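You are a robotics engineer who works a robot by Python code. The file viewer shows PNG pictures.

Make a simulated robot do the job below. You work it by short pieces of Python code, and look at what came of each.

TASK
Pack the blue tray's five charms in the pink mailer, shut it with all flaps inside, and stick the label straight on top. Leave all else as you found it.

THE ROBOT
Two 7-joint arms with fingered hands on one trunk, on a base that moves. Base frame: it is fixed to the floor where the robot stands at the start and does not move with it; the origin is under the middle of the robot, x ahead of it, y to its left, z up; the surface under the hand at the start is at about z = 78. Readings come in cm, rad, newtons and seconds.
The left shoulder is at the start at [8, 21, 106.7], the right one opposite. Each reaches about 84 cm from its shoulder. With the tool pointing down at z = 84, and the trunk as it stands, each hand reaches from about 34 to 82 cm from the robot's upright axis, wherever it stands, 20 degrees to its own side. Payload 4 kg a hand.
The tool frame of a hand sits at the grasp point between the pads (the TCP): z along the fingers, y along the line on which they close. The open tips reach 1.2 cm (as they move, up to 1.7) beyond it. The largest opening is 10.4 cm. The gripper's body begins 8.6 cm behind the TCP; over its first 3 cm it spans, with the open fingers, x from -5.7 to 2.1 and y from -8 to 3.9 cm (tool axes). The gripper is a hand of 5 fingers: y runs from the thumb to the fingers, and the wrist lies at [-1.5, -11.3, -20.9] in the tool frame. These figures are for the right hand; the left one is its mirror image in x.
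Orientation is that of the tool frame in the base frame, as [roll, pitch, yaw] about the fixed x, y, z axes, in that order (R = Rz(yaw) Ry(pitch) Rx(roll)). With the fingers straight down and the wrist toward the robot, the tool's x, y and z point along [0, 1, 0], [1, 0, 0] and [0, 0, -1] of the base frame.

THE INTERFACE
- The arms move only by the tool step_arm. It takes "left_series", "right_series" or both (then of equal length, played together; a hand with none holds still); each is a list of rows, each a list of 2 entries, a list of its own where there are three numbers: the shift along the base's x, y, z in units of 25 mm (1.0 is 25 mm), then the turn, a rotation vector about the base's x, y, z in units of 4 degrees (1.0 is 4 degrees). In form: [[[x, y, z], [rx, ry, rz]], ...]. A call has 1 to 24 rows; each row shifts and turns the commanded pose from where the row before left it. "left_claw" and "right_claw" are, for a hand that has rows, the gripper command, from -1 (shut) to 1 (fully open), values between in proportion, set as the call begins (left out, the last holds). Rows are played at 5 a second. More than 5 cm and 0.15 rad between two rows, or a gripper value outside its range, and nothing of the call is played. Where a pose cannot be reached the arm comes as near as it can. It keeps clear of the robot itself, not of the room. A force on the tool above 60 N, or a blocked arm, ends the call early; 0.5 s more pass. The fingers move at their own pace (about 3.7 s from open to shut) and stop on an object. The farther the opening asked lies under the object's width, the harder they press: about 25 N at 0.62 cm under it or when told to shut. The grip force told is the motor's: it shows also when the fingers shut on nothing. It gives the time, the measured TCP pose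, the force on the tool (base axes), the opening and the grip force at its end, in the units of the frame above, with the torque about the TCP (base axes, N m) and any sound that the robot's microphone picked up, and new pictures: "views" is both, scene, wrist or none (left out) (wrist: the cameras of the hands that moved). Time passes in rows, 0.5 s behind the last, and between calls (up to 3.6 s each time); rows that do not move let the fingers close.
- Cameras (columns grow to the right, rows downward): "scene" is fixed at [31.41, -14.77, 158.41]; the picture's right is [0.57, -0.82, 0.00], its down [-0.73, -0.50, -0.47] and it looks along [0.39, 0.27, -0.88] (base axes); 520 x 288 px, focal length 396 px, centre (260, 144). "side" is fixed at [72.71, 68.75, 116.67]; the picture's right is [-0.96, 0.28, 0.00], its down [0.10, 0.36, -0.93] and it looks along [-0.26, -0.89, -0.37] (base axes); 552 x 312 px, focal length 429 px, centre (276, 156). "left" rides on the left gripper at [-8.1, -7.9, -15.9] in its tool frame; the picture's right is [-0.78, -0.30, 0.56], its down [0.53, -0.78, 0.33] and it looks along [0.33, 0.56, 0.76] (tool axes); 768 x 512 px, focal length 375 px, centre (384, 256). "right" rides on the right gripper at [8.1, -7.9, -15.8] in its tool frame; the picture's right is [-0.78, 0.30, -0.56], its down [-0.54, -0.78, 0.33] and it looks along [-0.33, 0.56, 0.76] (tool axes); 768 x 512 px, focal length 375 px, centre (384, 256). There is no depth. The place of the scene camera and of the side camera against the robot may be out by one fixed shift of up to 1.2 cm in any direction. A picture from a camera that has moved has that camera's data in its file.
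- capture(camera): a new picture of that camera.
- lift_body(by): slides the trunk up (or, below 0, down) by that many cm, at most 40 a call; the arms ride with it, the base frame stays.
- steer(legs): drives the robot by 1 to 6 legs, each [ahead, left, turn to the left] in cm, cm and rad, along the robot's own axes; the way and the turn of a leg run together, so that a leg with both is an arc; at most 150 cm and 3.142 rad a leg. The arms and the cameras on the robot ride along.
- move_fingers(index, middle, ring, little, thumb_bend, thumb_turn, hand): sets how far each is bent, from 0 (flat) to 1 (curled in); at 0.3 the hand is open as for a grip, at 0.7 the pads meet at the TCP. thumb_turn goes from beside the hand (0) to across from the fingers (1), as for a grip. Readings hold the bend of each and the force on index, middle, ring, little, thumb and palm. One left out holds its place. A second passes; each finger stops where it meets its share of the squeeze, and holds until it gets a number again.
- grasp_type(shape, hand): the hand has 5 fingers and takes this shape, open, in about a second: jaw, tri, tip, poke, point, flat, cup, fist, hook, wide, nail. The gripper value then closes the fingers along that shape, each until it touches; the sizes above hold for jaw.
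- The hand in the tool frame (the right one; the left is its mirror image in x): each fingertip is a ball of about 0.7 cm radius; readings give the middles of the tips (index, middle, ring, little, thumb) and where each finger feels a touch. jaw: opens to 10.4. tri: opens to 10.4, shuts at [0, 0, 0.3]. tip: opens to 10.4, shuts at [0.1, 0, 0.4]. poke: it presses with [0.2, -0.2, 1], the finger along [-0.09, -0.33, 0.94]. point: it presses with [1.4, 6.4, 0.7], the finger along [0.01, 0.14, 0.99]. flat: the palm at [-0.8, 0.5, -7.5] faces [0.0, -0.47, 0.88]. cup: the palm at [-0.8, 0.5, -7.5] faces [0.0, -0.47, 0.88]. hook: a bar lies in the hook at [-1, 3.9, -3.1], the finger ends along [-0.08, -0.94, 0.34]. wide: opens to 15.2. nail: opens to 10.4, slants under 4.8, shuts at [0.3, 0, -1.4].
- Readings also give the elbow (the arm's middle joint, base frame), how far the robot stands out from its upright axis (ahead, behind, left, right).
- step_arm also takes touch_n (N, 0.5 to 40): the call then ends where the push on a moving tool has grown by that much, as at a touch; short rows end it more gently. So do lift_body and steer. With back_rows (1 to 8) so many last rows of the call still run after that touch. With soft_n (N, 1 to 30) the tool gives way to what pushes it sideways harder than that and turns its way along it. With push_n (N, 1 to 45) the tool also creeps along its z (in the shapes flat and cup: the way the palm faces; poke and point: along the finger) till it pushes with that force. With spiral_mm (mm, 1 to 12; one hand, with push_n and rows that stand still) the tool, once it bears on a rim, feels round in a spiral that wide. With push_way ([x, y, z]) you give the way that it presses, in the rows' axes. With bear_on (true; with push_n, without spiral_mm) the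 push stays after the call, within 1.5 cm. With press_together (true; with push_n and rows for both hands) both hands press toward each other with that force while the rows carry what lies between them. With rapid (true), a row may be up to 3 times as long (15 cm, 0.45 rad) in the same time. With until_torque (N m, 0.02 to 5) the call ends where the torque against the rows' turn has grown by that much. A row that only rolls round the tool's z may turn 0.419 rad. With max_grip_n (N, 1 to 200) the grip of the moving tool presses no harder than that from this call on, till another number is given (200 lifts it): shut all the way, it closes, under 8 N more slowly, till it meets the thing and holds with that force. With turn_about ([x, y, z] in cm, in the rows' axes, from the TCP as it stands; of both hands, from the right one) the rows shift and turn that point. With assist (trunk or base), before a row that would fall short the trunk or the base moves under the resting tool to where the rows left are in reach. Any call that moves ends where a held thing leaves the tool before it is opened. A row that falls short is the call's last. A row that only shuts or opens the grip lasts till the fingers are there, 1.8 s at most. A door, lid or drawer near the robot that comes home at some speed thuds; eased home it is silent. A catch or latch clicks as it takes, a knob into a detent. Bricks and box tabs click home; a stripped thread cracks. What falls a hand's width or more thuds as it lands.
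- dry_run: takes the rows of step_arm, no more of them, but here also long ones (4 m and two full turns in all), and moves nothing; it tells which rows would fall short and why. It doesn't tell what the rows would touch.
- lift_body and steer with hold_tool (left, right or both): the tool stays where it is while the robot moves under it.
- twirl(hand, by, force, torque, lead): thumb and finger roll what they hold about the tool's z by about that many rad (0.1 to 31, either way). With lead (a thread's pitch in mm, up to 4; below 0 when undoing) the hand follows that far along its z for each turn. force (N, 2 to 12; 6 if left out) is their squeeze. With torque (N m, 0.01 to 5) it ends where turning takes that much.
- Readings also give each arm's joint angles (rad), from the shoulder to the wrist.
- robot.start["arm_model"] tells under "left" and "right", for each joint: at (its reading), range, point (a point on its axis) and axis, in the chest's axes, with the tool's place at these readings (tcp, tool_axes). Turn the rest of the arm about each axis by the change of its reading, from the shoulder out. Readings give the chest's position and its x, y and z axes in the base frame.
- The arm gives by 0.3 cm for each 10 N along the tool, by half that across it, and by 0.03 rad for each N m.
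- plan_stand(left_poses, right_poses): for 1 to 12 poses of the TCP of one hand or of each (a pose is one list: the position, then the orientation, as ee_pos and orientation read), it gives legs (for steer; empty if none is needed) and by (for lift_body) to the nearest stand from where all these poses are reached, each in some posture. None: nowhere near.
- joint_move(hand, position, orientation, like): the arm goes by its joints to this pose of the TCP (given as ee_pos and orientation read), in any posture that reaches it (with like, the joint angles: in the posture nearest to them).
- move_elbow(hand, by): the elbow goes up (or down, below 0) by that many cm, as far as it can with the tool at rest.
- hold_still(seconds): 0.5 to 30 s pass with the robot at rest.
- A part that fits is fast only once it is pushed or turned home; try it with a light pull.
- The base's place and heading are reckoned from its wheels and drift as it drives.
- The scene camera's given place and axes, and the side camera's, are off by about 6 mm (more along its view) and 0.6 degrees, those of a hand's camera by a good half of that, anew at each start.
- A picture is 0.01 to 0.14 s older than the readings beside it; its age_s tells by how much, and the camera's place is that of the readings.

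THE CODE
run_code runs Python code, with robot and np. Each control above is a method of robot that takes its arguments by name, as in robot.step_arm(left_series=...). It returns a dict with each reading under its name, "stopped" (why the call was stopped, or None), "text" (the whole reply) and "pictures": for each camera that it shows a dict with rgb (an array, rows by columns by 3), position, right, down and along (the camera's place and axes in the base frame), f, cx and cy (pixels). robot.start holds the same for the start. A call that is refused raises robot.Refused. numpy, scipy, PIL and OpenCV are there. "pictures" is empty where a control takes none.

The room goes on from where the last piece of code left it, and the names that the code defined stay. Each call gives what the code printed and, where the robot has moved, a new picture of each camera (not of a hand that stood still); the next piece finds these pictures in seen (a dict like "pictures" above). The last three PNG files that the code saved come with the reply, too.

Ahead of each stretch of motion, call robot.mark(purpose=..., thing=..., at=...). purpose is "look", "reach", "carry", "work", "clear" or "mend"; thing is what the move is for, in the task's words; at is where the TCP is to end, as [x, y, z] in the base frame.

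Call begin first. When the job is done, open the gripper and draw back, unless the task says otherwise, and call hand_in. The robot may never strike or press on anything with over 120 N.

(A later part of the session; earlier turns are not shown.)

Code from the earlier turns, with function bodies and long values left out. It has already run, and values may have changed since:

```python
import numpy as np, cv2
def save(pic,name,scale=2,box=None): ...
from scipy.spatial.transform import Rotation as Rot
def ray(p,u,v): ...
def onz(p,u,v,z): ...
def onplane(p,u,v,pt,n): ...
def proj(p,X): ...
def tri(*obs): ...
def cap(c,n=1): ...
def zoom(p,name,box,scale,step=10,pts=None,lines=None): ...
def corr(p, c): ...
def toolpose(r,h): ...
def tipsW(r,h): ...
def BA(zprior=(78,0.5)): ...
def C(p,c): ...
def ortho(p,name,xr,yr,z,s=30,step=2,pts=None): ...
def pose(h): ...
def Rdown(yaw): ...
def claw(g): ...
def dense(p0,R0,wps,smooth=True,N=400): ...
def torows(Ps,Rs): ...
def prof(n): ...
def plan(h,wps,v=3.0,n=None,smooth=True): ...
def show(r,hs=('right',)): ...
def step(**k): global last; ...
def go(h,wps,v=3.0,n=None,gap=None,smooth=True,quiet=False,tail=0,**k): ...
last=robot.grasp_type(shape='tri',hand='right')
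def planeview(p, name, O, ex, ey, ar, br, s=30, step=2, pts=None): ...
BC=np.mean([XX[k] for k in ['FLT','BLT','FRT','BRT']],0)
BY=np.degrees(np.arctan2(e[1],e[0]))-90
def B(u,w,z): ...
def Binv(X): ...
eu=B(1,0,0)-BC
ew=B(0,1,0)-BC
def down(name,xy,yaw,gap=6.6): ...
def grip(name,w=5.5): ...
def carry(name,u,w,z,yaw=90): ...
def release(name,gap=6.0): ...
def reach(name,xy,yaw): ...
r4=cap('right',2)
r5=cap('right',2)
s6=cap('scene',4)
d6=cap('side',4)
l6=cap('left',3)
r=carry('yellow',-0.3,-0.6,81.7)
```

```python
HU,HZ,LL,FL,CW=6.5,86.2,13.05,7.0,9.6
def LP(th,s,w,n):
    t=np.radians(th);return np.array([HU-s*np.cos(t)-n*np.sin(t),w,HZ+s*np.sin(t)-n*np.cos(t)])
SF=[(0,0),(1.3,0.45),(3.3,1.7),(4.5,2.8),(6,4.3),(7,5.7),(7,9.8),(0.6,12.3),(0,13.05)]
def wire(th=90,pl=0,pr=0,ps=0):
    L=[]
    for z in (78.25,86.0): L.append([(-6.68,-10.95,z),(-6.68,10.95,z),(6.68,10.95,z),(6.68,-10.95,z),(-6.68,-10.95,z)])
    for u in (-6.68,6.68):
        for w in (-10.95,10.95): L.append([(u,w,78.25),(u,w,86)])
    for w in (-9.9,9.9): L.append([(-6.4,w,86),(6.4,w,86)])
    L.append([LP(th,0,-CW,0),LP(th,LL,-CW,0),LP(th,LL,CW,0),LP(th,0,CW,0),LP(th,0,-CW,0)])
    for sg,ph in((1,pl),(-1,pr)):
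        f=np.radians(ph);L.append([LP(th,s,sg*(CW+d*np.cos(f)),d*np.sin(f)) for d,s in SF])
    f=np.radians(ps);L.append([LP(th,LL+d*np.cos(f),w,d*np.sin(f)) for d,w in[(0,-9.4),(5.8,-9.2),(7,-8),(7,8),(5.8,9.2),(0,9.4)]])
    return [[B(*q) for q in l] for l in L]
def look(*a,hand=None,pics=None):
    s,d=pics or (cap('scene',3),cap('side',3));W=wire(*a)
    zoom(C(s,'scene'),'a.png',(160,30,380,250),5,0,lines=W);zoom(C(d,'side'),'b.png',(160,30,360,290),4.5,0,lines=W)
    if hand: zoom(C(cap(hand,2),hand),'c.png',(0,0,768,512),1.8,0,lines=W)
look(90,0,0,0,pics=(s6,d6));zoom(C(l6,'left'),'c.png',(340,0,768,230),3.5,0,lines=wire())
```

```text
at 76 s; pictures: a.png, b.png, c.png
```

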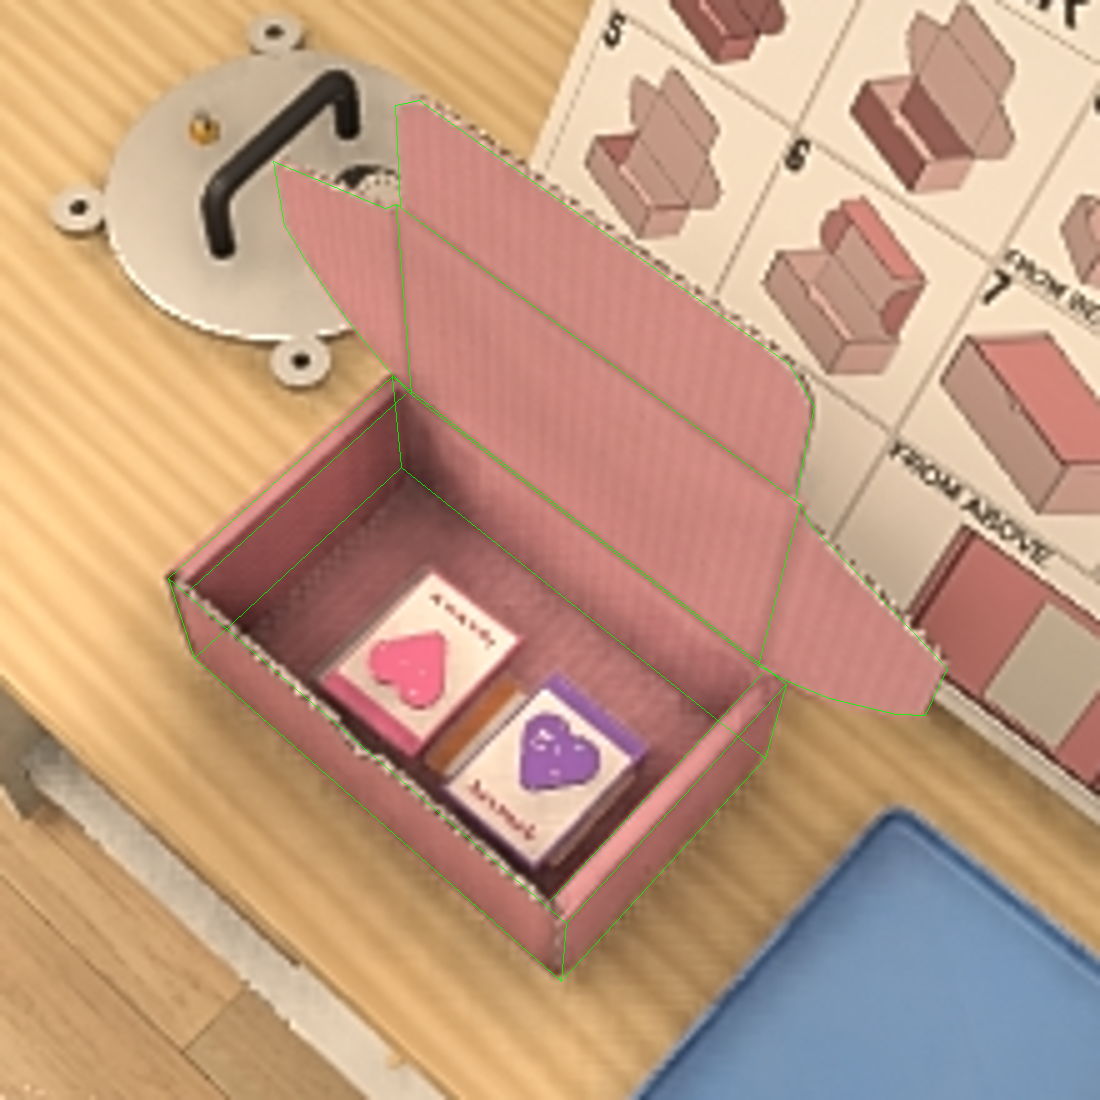

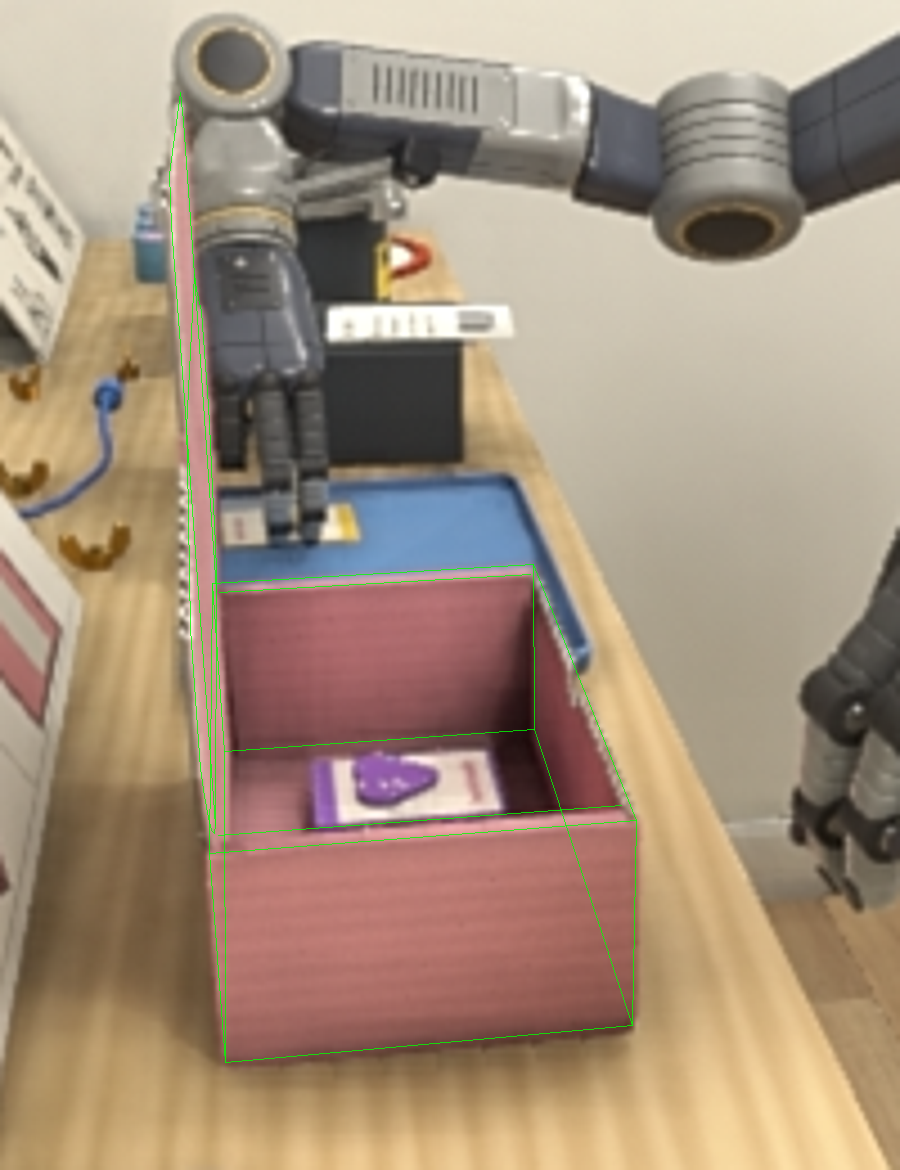

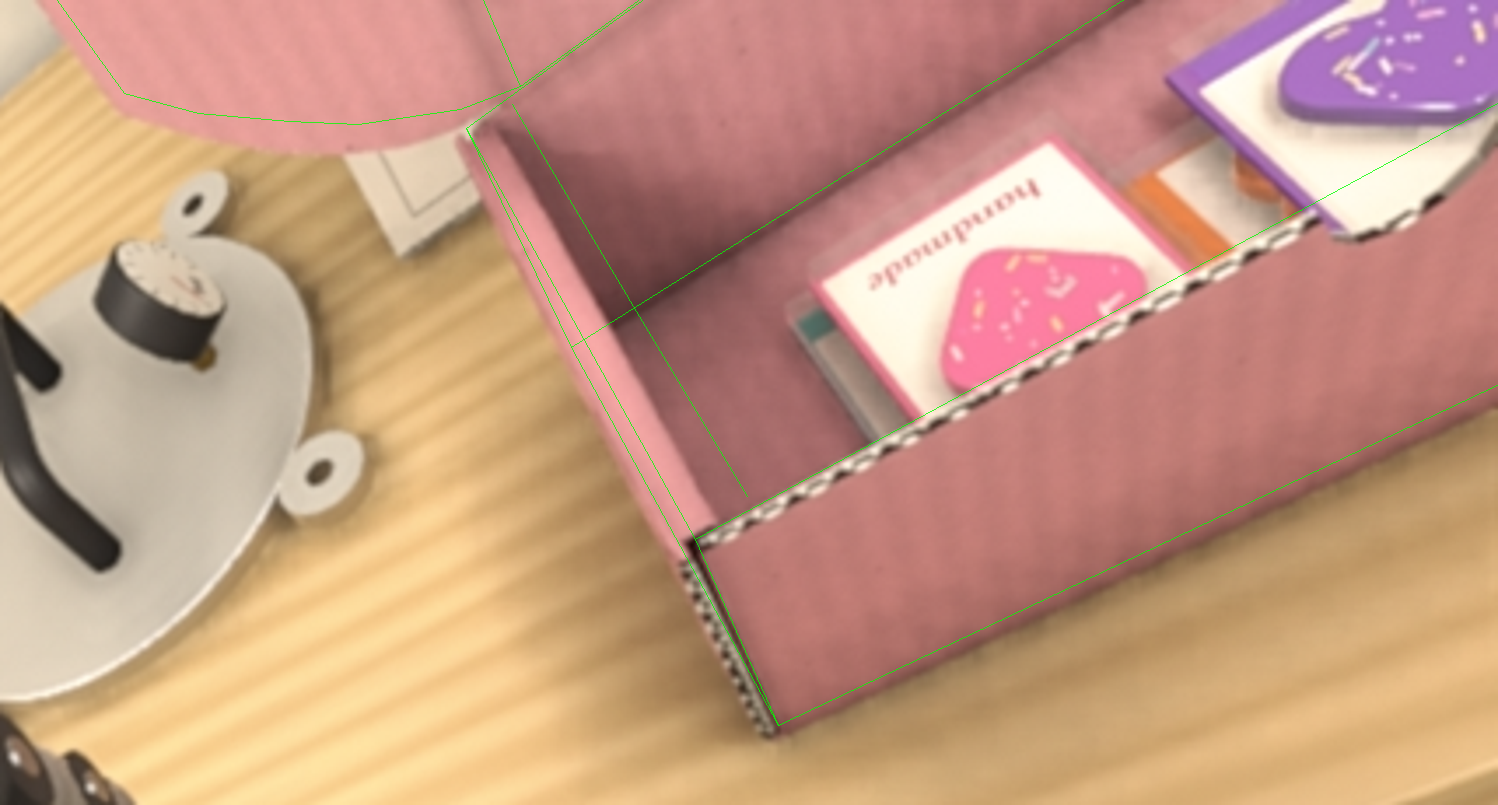

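```python
BC=BC+0.15*ew-0.08*eu
def Rb(yaw,pitch=0,roll=0):
    # fingers-down hand, rolled about the straight finger's line, pitched up, yawed from the box's u axis
    fd=np.array([0.88,0,-0.47]);fd/=np.linalg.norm(fd)
    return Rot.from_euler('z',BY+yaw,degrees=True)*Rot.from_euler('y',-pitch,degrees=True)*Rot.from_rotvec(np.radians(roll)*fd)*Rdown(0)
p,R=pose('right');b=Binv(p)
R1=Rb(20,8);tip0=np.array([1.0,10.2,-2.1])
pre=B(3.0,-1.0,106.5)-R1.apply(tip0);print(Binv(pre))
wps=[(B(b[0]-0.3,b[1],87),R),(B(-3.5,-2.5,96),Rb(60,3)),(pre,R1)]
rows=plan('right',wps+[(B(8,0,108)-R1.apply(tip0),R1)],3.2);print(len(rows));print(robot.dry_run(right_series=rows)['text'])
```

```text
[ -5.87  -5.29 103.  ]
15
every row is in reach
right fingertips at the last pose, as now bent (base frame): [[61.2, 3.8, 104.7], [61.6, 2.1, 104.7], [56.8, -0.7, 110.3], [56.9, -1.9, 110.8], [54.2, 1.3, 103.7]]
at 76 s; pictures: scene, side
```

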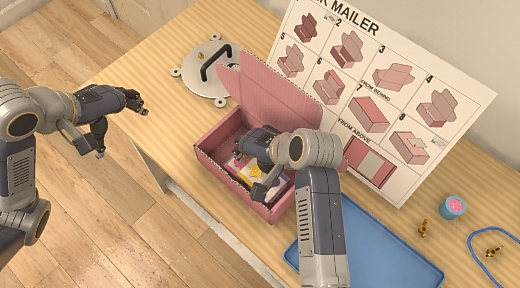

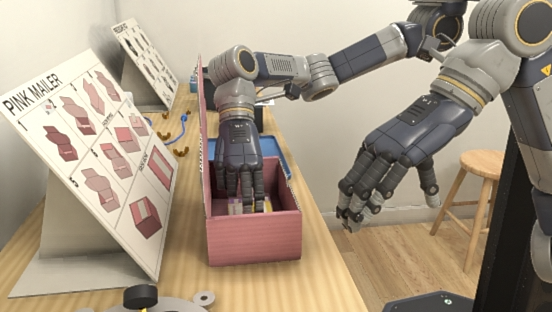

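```python
robot.mark(purpose='reach',thing="mailer's front flap",at=pre.tolist())
r=go('right',wps,3.2)
last=robot.move_fingers(hand='right',index=0.03,middle=0.95,ring=0.95,little=0.95,thumb_bend=0.3,thumb_turn=0.0);show(last);print(last['right_bend'])
def handview(h,name,x=0.9):
    d=cap('side',3);p,R=pose(h);M=R.as_matrix()
    planeview(C(d,'side'),name,p+M[:,0]*x,M[:,1],-M[:,2],(-16,14),(-5,22),32)
handview('right','a.png')
```

```text
t 79.5 stopped: None
right pos [52.84, 1.92, 103.06] ori [3.001, -0.001, 1.789] F [0.0, 0.3, 0.3] gap 6.08 grip 0.0 ff [0.1, 0.1, 0.0, 0.0, 0.0, 0.0]
   tips [[0.86, 3.65, 0.42], [-0.74, 3.73, 0.42], [-2.51, -0.7, -5.52], [-3.7, -0.79, -6.2], [0.1, -3.8, 0.36]] elbow [36.99, -28.51, 107.07] q [0.199, 1.602, -1.031, 1.599, 0.888, -1.714, 0.946]
  > right joints allow a turn about the tool's z of: [1.047, -2.269]
t 80.7 stopped: None
right pos [52.83, 1.92, 103.05] ori [3.001, -0.001, 1.791] F [-0.1, -0.6, -0.6] gap 9.53 grip 0.0 ff [0.1, 0.0, 0.0, 0.0, 0.0, 0.0]
   tips [[0.82, 5.6, 0.16], [-1.16, 2.19, 0.17], [-2.4, -1.24, -5.57], [-3.52, -1.24, -6.19], [1.05, -5.4, 0.43]] elbow [36.99, -28.51, 107.07] q [0.199, 1.602, -1.031, 1.599, 0.89, -1.714, 0.944]
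  > left_mean force: [0.02, -0.16, -0.29]
  > right_mean force: [-0.09, -0.22, -0.05]
[0.34, 0.6, 0.96, 0.97, 0.33, 0.9]
at 81 s; pictures: scene, right, side, a.png
```

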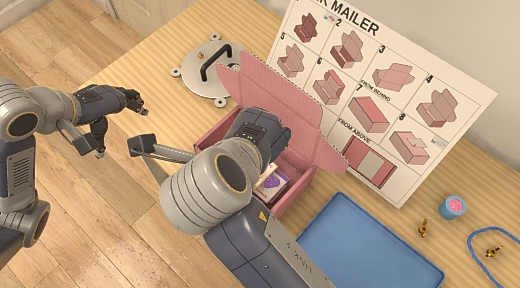

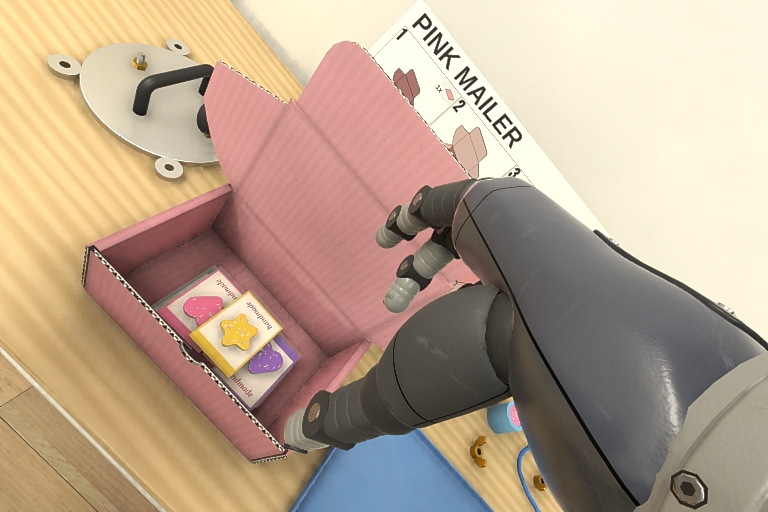

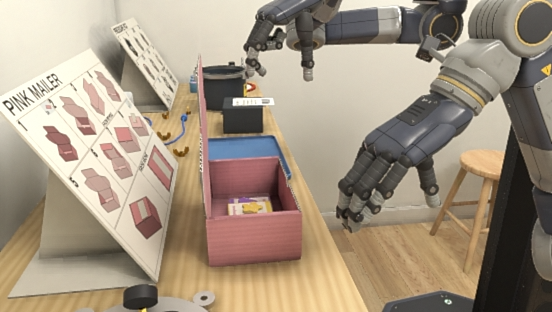

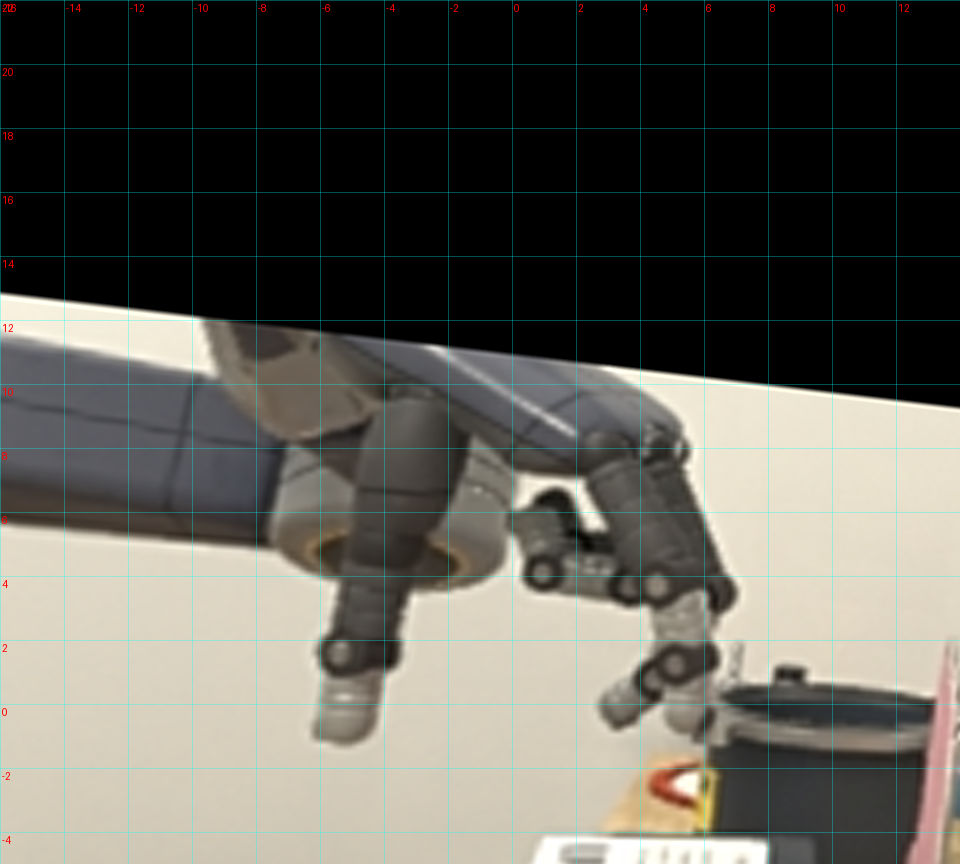

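```python
r=robot.capture(camera='side');print(r['text'][:1500])
```

```text
taken
at 81 s; pictures: none, as the robot has not moved
```

```python
tg=B(5.5,-0.4,109.0)-R1.apply(tip0)
robot.mark(purpose='reach',thing="mailer's front flap",at=tg.tolist())
r=go('right',[(tg,R1)],n=8);print(r['right_bend'])
handview('right','a.png')
```

```text
t 82.8 stopped: None
right pos [55.2, 1.9, 105.43] ori [3.004, 0.0, 1.781] F [0.1, -0.6, 0.8] gap 13.29 grip 0.1 ff [0.0, 0.0, 0.0, 0.1, 0.0, 0.0]
   tips [[0.98, 8.38, -1.18], [-1.0, -0.66, -1.59], [-2.35, -1.32, -5.45], [-3.41, -1.4, -6.0], [3.44, -6.06, -0.27]] elbow [37.41, -27.33, 108.22] q [0.166, 1.655, -1.002, 1.466, 0.902, -1.698, 0.867]
  > right joints allow a turn about the tool's z of: [1.047, -2.094]
[0.1, 0.79, 0.95, 0.95, 0.3, 0.8]
at 83 s; pictures: scene, right, side, a.png
```

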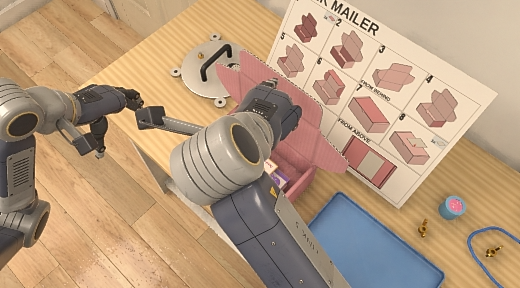

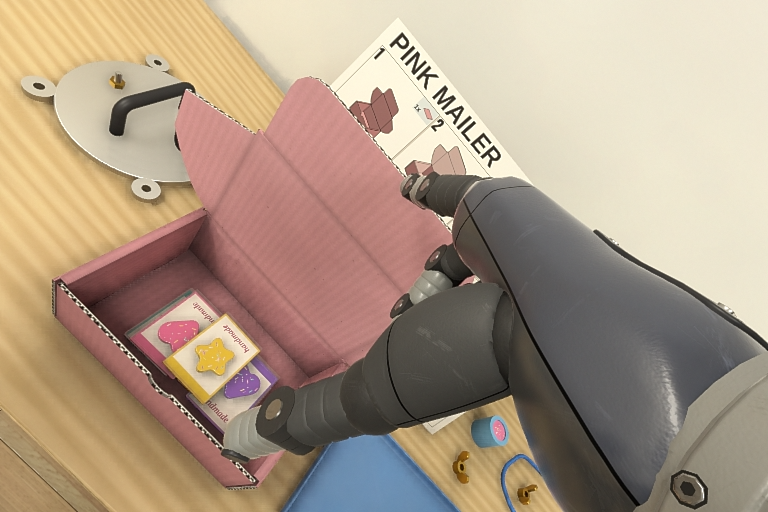

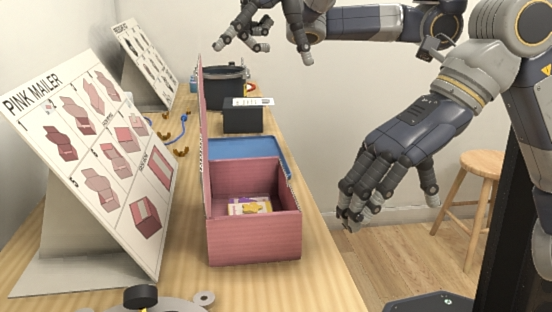

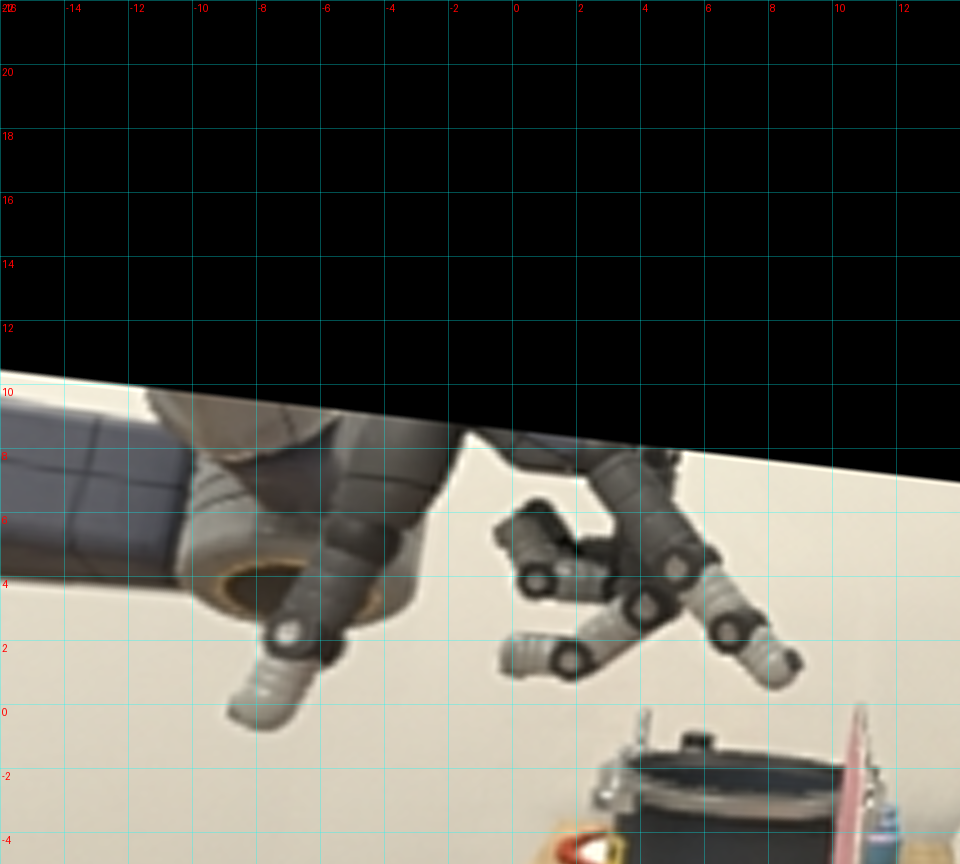

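```python
R1=Rb(20,15);tip0=np.array([1.0,9.7,-2.5])
tg=B(7.0,0,108.0)-R1.apply(tip0)
robot.mark(purpose='reach',thing="mailer's front flap",at=tg.tolist())
r=go('right',[(tg,R1)],n=5);print(r['right_bend']);print(Binv(tipsW(r,'right')))
handview('right','a.png')
```

```text
t 84.3 stopped: None
right pos [57.83, 2.24, 103.2] ori [2.88, 0.002, 1.78] F [0.1, -0.5, 0.5] gap 13.31 grip 0.1 ff [0.0, 0.1, 0.0, 0.0, 0.1, 0.0]
   tips [[0.94, 8.32, -1.06], [-0.99, -1.81, -3.41], [-2.35, -1.32, -5.45], [-3.41, -1.4, -6.0], [4.51, -6.18, -0.61]] elbow [37.01, -28.6, 106.52] q [0.202, 1.597, -1.082, 1.513, 0.784, -1.548, 0.909]
  > right joints allow a turn about the tool's z of: [1.396, -2.269]
[0.12, 0.88, 0.95, 0.95, 0.3, 0.69]
[[  6.16  -0.54 106.37]
 [ -2.96  -5.88 106.03]
 [ -2.56  -7.17 108.13]
 [ -2.4   -8.24 108.64]
 [ -8.12  -1.9  102.18]]
at 84 s; pictures: scene, right, side, a.png
```

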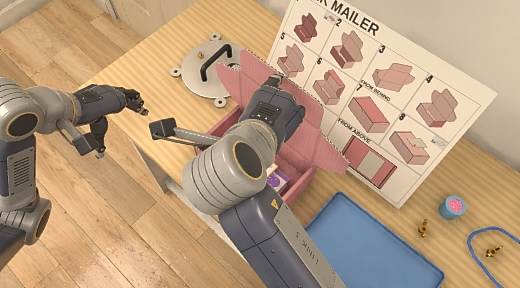

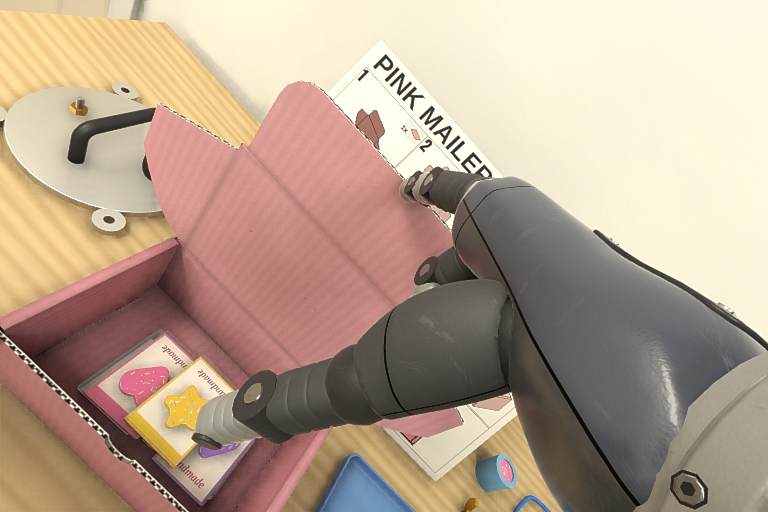

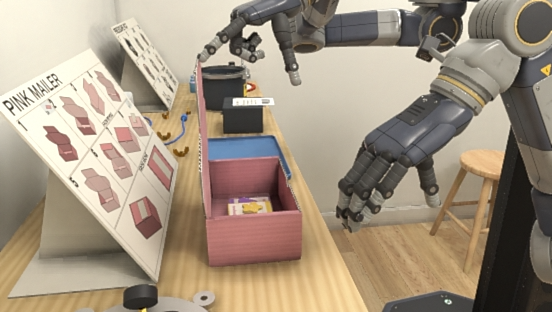

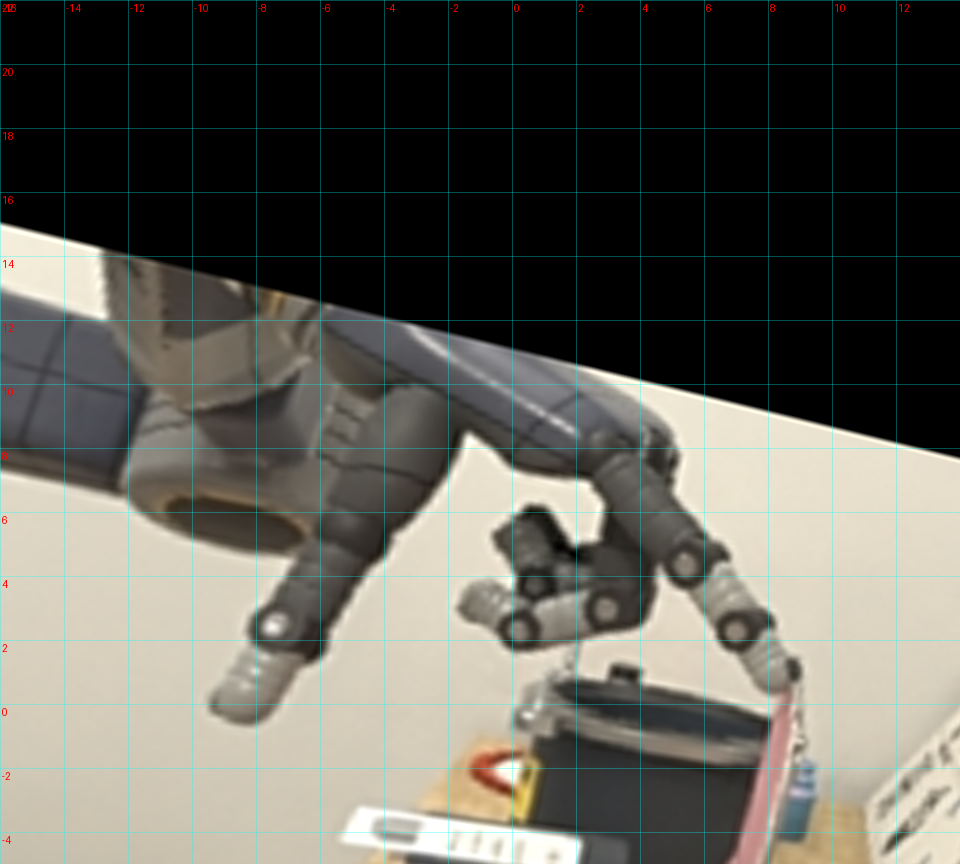

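```python
TIP={'right':np.array([0.96,8.35,-1.1])};FD=np.array([0,0.62,0.785])
def tipwp(h,q,R): return (B(*q)-R.apply(TIP[h]),R)
def front_tip(ps,pitch,th=90,w=0,e=1.0):
    el=np.radians(51.5-pitch);f=np.array([np.cos(el),0,-np.sin(el)]);nm=np.array([np.sin(el),0,np.cos(el)])
    a=np.radians(ps+90-th);dr=np.array([-np.sin(a),0,np.cos(a)]);no=np.array([np.cos(a),0,np.sin(a)])
    c=LP(th,LL,w,0);al=np.pi/2-el
    if a<=al: return c+FL*dr+e*f+0.85*nm
    return c+(FL-e-0.7*(a-al))*dr+0.85*no
wps=[tipwp('right',(6.5,-0.3,107.7),Rb(18,22)),tipwp('right',(7.9,0,107.3),Rb(15,30))]+[tipwp('right',front_tip(ps,31),Rb(15,31)) for ps in (0,15,30,45)]
robot.mark(purpose='work',thing="mailer's front flap",at=wps[-1][0].tolist())
r=go('right',wps,1.5,tail=0);print(r['right_bend']);print(Binv(tipsW(r,'right')))
look(90,0,0,45,hand='right')
```

```text
t 87.4 stopped: None
right pos [55.42, 4.01, 99.45] ori [2.601, 0.002, 1.695] F [-0.2, -0.6, -1.1] gap 14.68 grip 0.0 ff [0.0, 0.0, 0.1, 0.0, 0.0, 0.0]
   tips [[1.13, 9.46, -2.28], [-1.04, -1.19, -4.88], [-2.35, -1.32, -5.45], [-3.41, -1.4, -6.0], [6.81, -5.63, -1.97]] elbow [36.77, -29.12, 102.63] q [0.197, 1.452, -1.29, 1.789, 0.342, -1.564, 1.244]
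  > right joints allow a turn about the tool's z of: [0.698, -3.84]
[0.0, 0.95, 0.95, 0.95, 0.3, 0.58]
[[  2.96   0.26 106.27]
 [ -6.6   -4.54 103.02]
 [ -6.65  -5.91 103.45]
 [ -6.72  -7.03 103.88]
 [-10.85   2.44  98.23]]
at 87 s; pictures: scene, right, side, a.png, b.png, c.png
```

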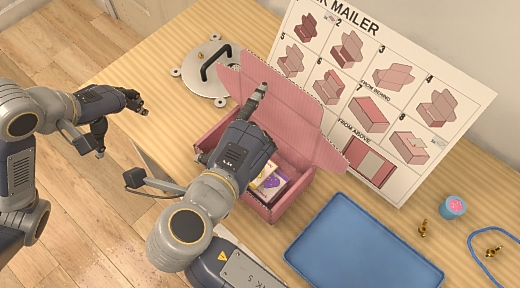

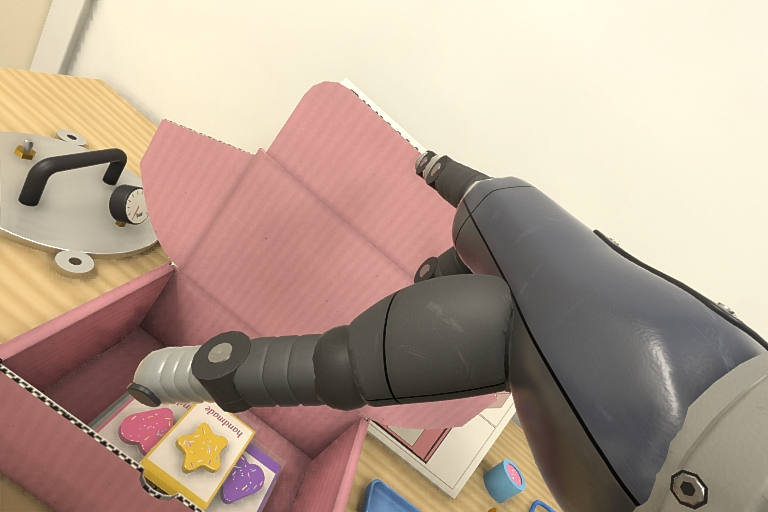

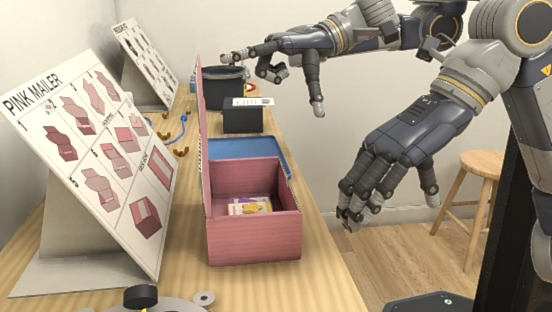

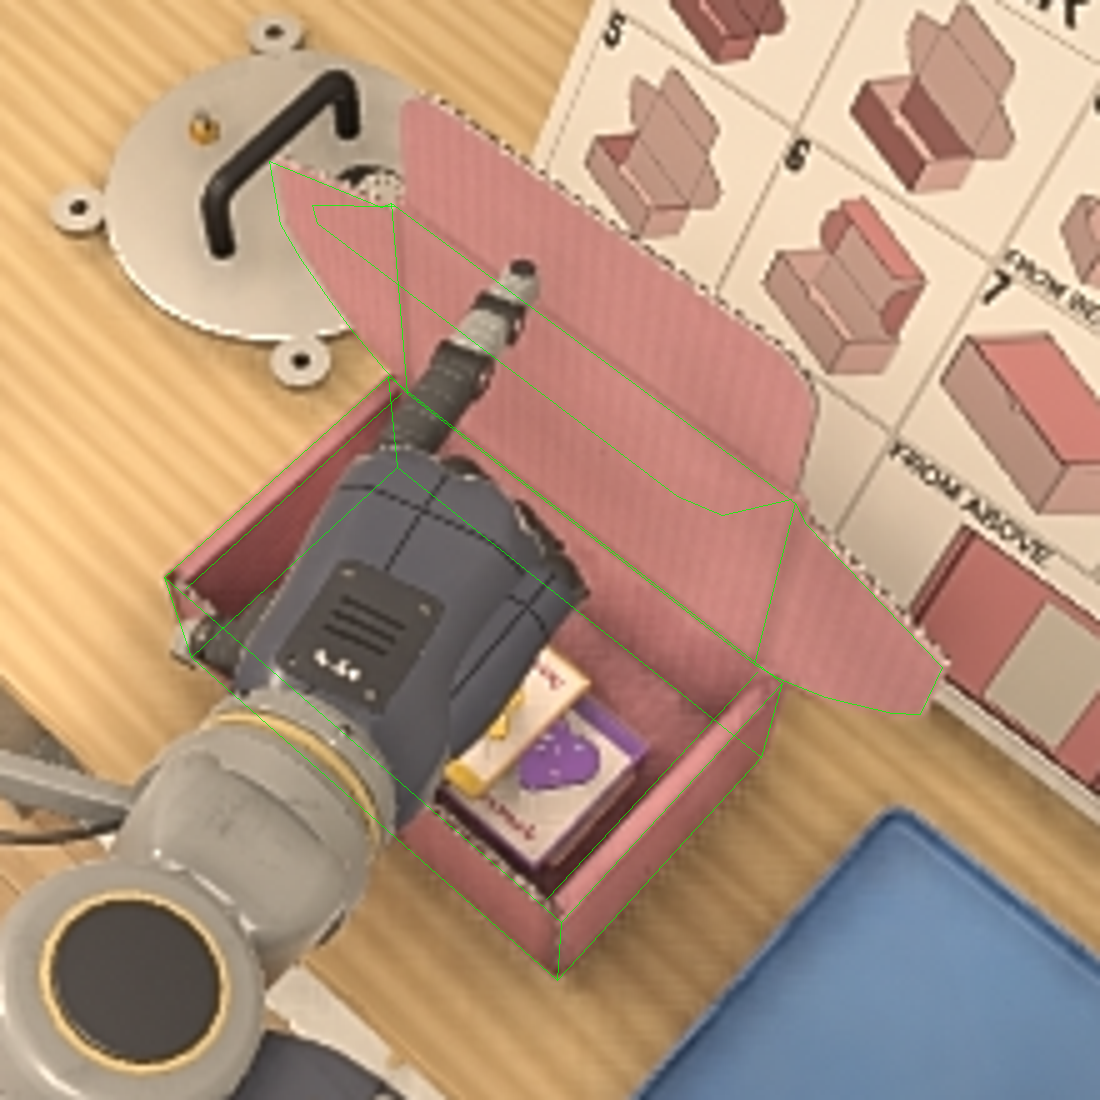

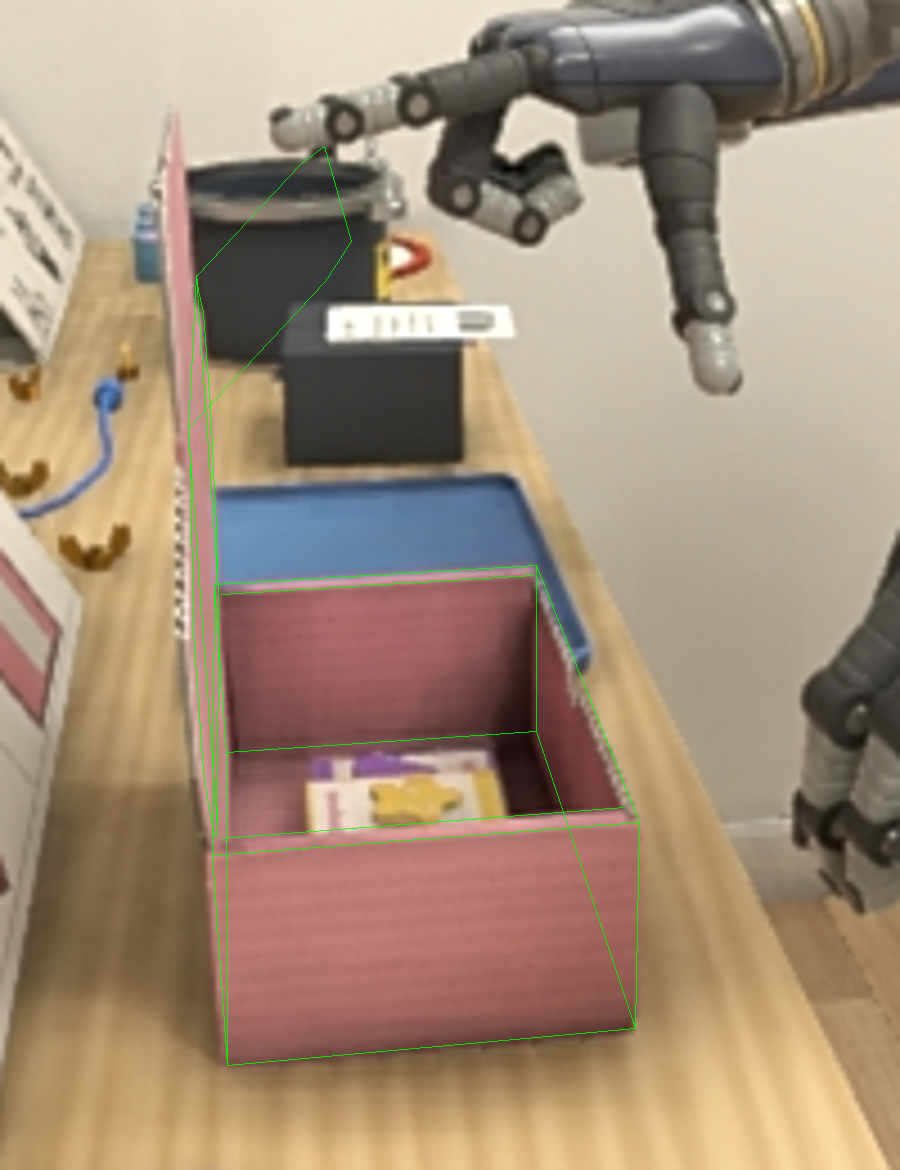

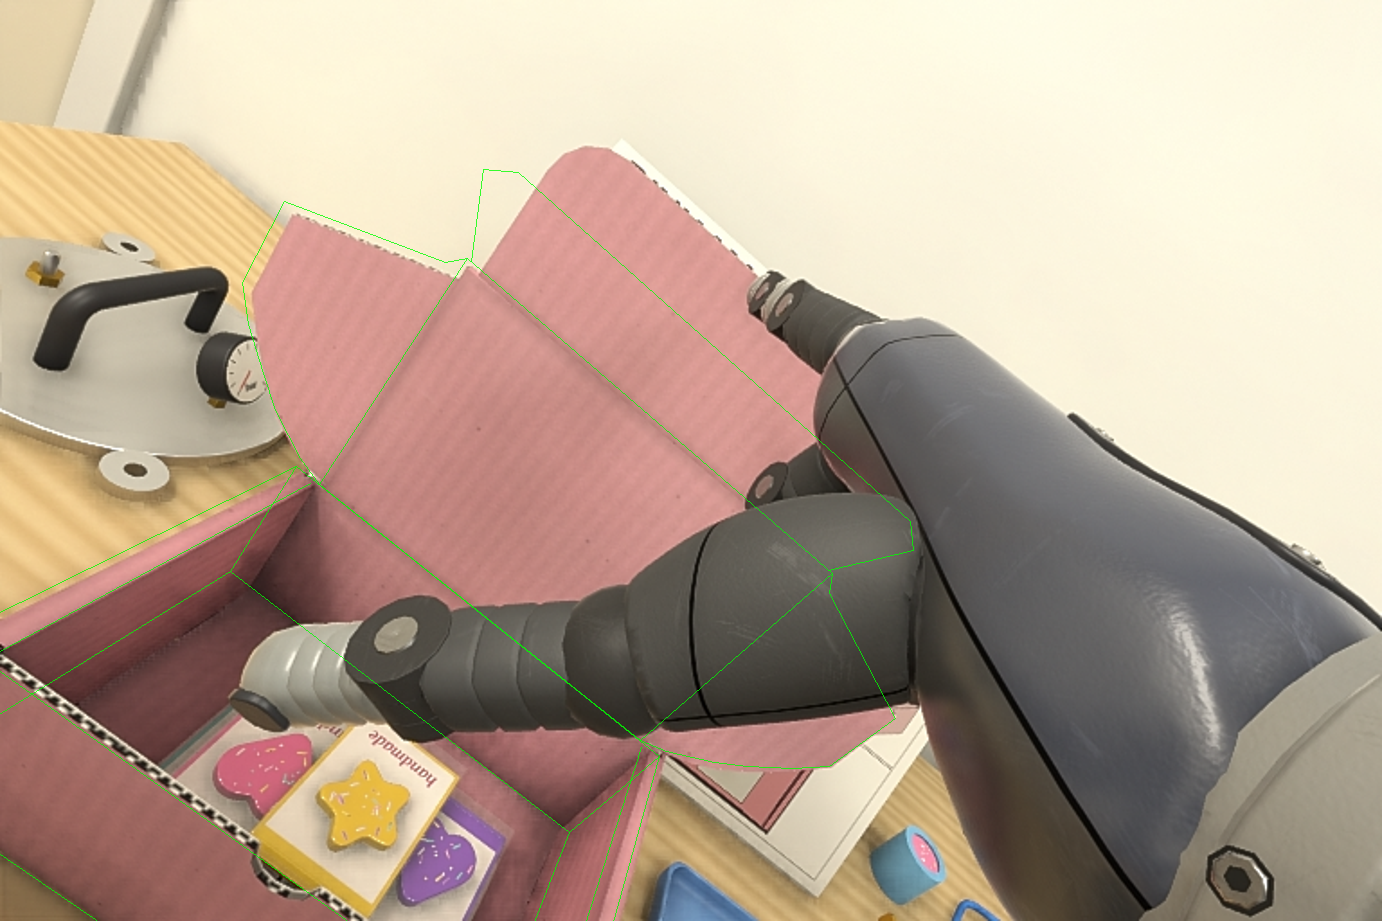

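```python
BC=BC-0.07*ew+0.1*eu
TIP['right']=np.array([1.1,9.4,-2.2]);FA=41.5
def front_tip(ps,pitch,th=90,w=0,e=1.0):
    el=np.radians(FA-pitch);f=np.array([np.cos(el),0,-np.sin(el)]);nm=np.array([np.sin(el),0,np.cos(el)])
    a=np.radians(ps+90-th);dr=np.array([-np.sin(a),0,np.cos(a)]);no=np.array([np.cos(a),0,np.sin(a)])
    c=LP(th,LL,w,0);al=np.pi/2-el
    if a<=al: return c+FL*dr+e*f+0.8*nm
    return c+(FL-e-0.7*(a-al))*dr+0.85*no
Rf=Rb(15,18)
wps=[tipwp('right',(5.0,0.2,107.9),Rb(15,26)),tipwp('right',(8.2,0,107.6),Rf)]+[tipwp('right',front_tip(ps,18),Rf) for ps in (0,15,30,45)]
robot.mark(purpose='work',thing="mailer's front flap",at=wps[-1][0].tolist())
r=go('right',wps,1.2,tail=0);print(r['right_bend']);print(Binv(tipsW(r,'right')))
look(90,0,0,45)
```

```text
t 90.7 stopped: None
right pos [54.0, 3.62, 99.82] ori [2.811, -0.006, 1.696] F [-0.2, -0.1, 3.6] gap 15.27 grip 1.8 ff [3.8, 0.1, 0.1, 0.0, 0.0, 0.0]
   tips [[1.22, 10.07, -3.1], [-1.04, -1.19, -4.88], [-2.35, -1.32, -5.45], [-3.41, -1.4, -6.0], [7.68, -5.31, -2.69]] elbow [37.14, -28.14, 103.82] q [0.171, 1.508, -1.169, 1.705, 0.6, -1.653, 1.143]
  > right_touch: [[1.23, 9.53, -2.93], -, -, -, -]
  > right joints allow a turn about the tool's z of: [1.396, -2.793]
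[0.0, 0.95, 0.95, 0.95, 0.32, 0.46]
[[  3.02   0.2  106.03]
 [ -7.25  -4.88 104.04]
 [ -7.21  -6.22 104.53]
 [ -7.18  -7.32 105.02]
 [-12.59   2.74 100.69]]
at 91 s; pictures: scene, right, side, a.png, b.png
```

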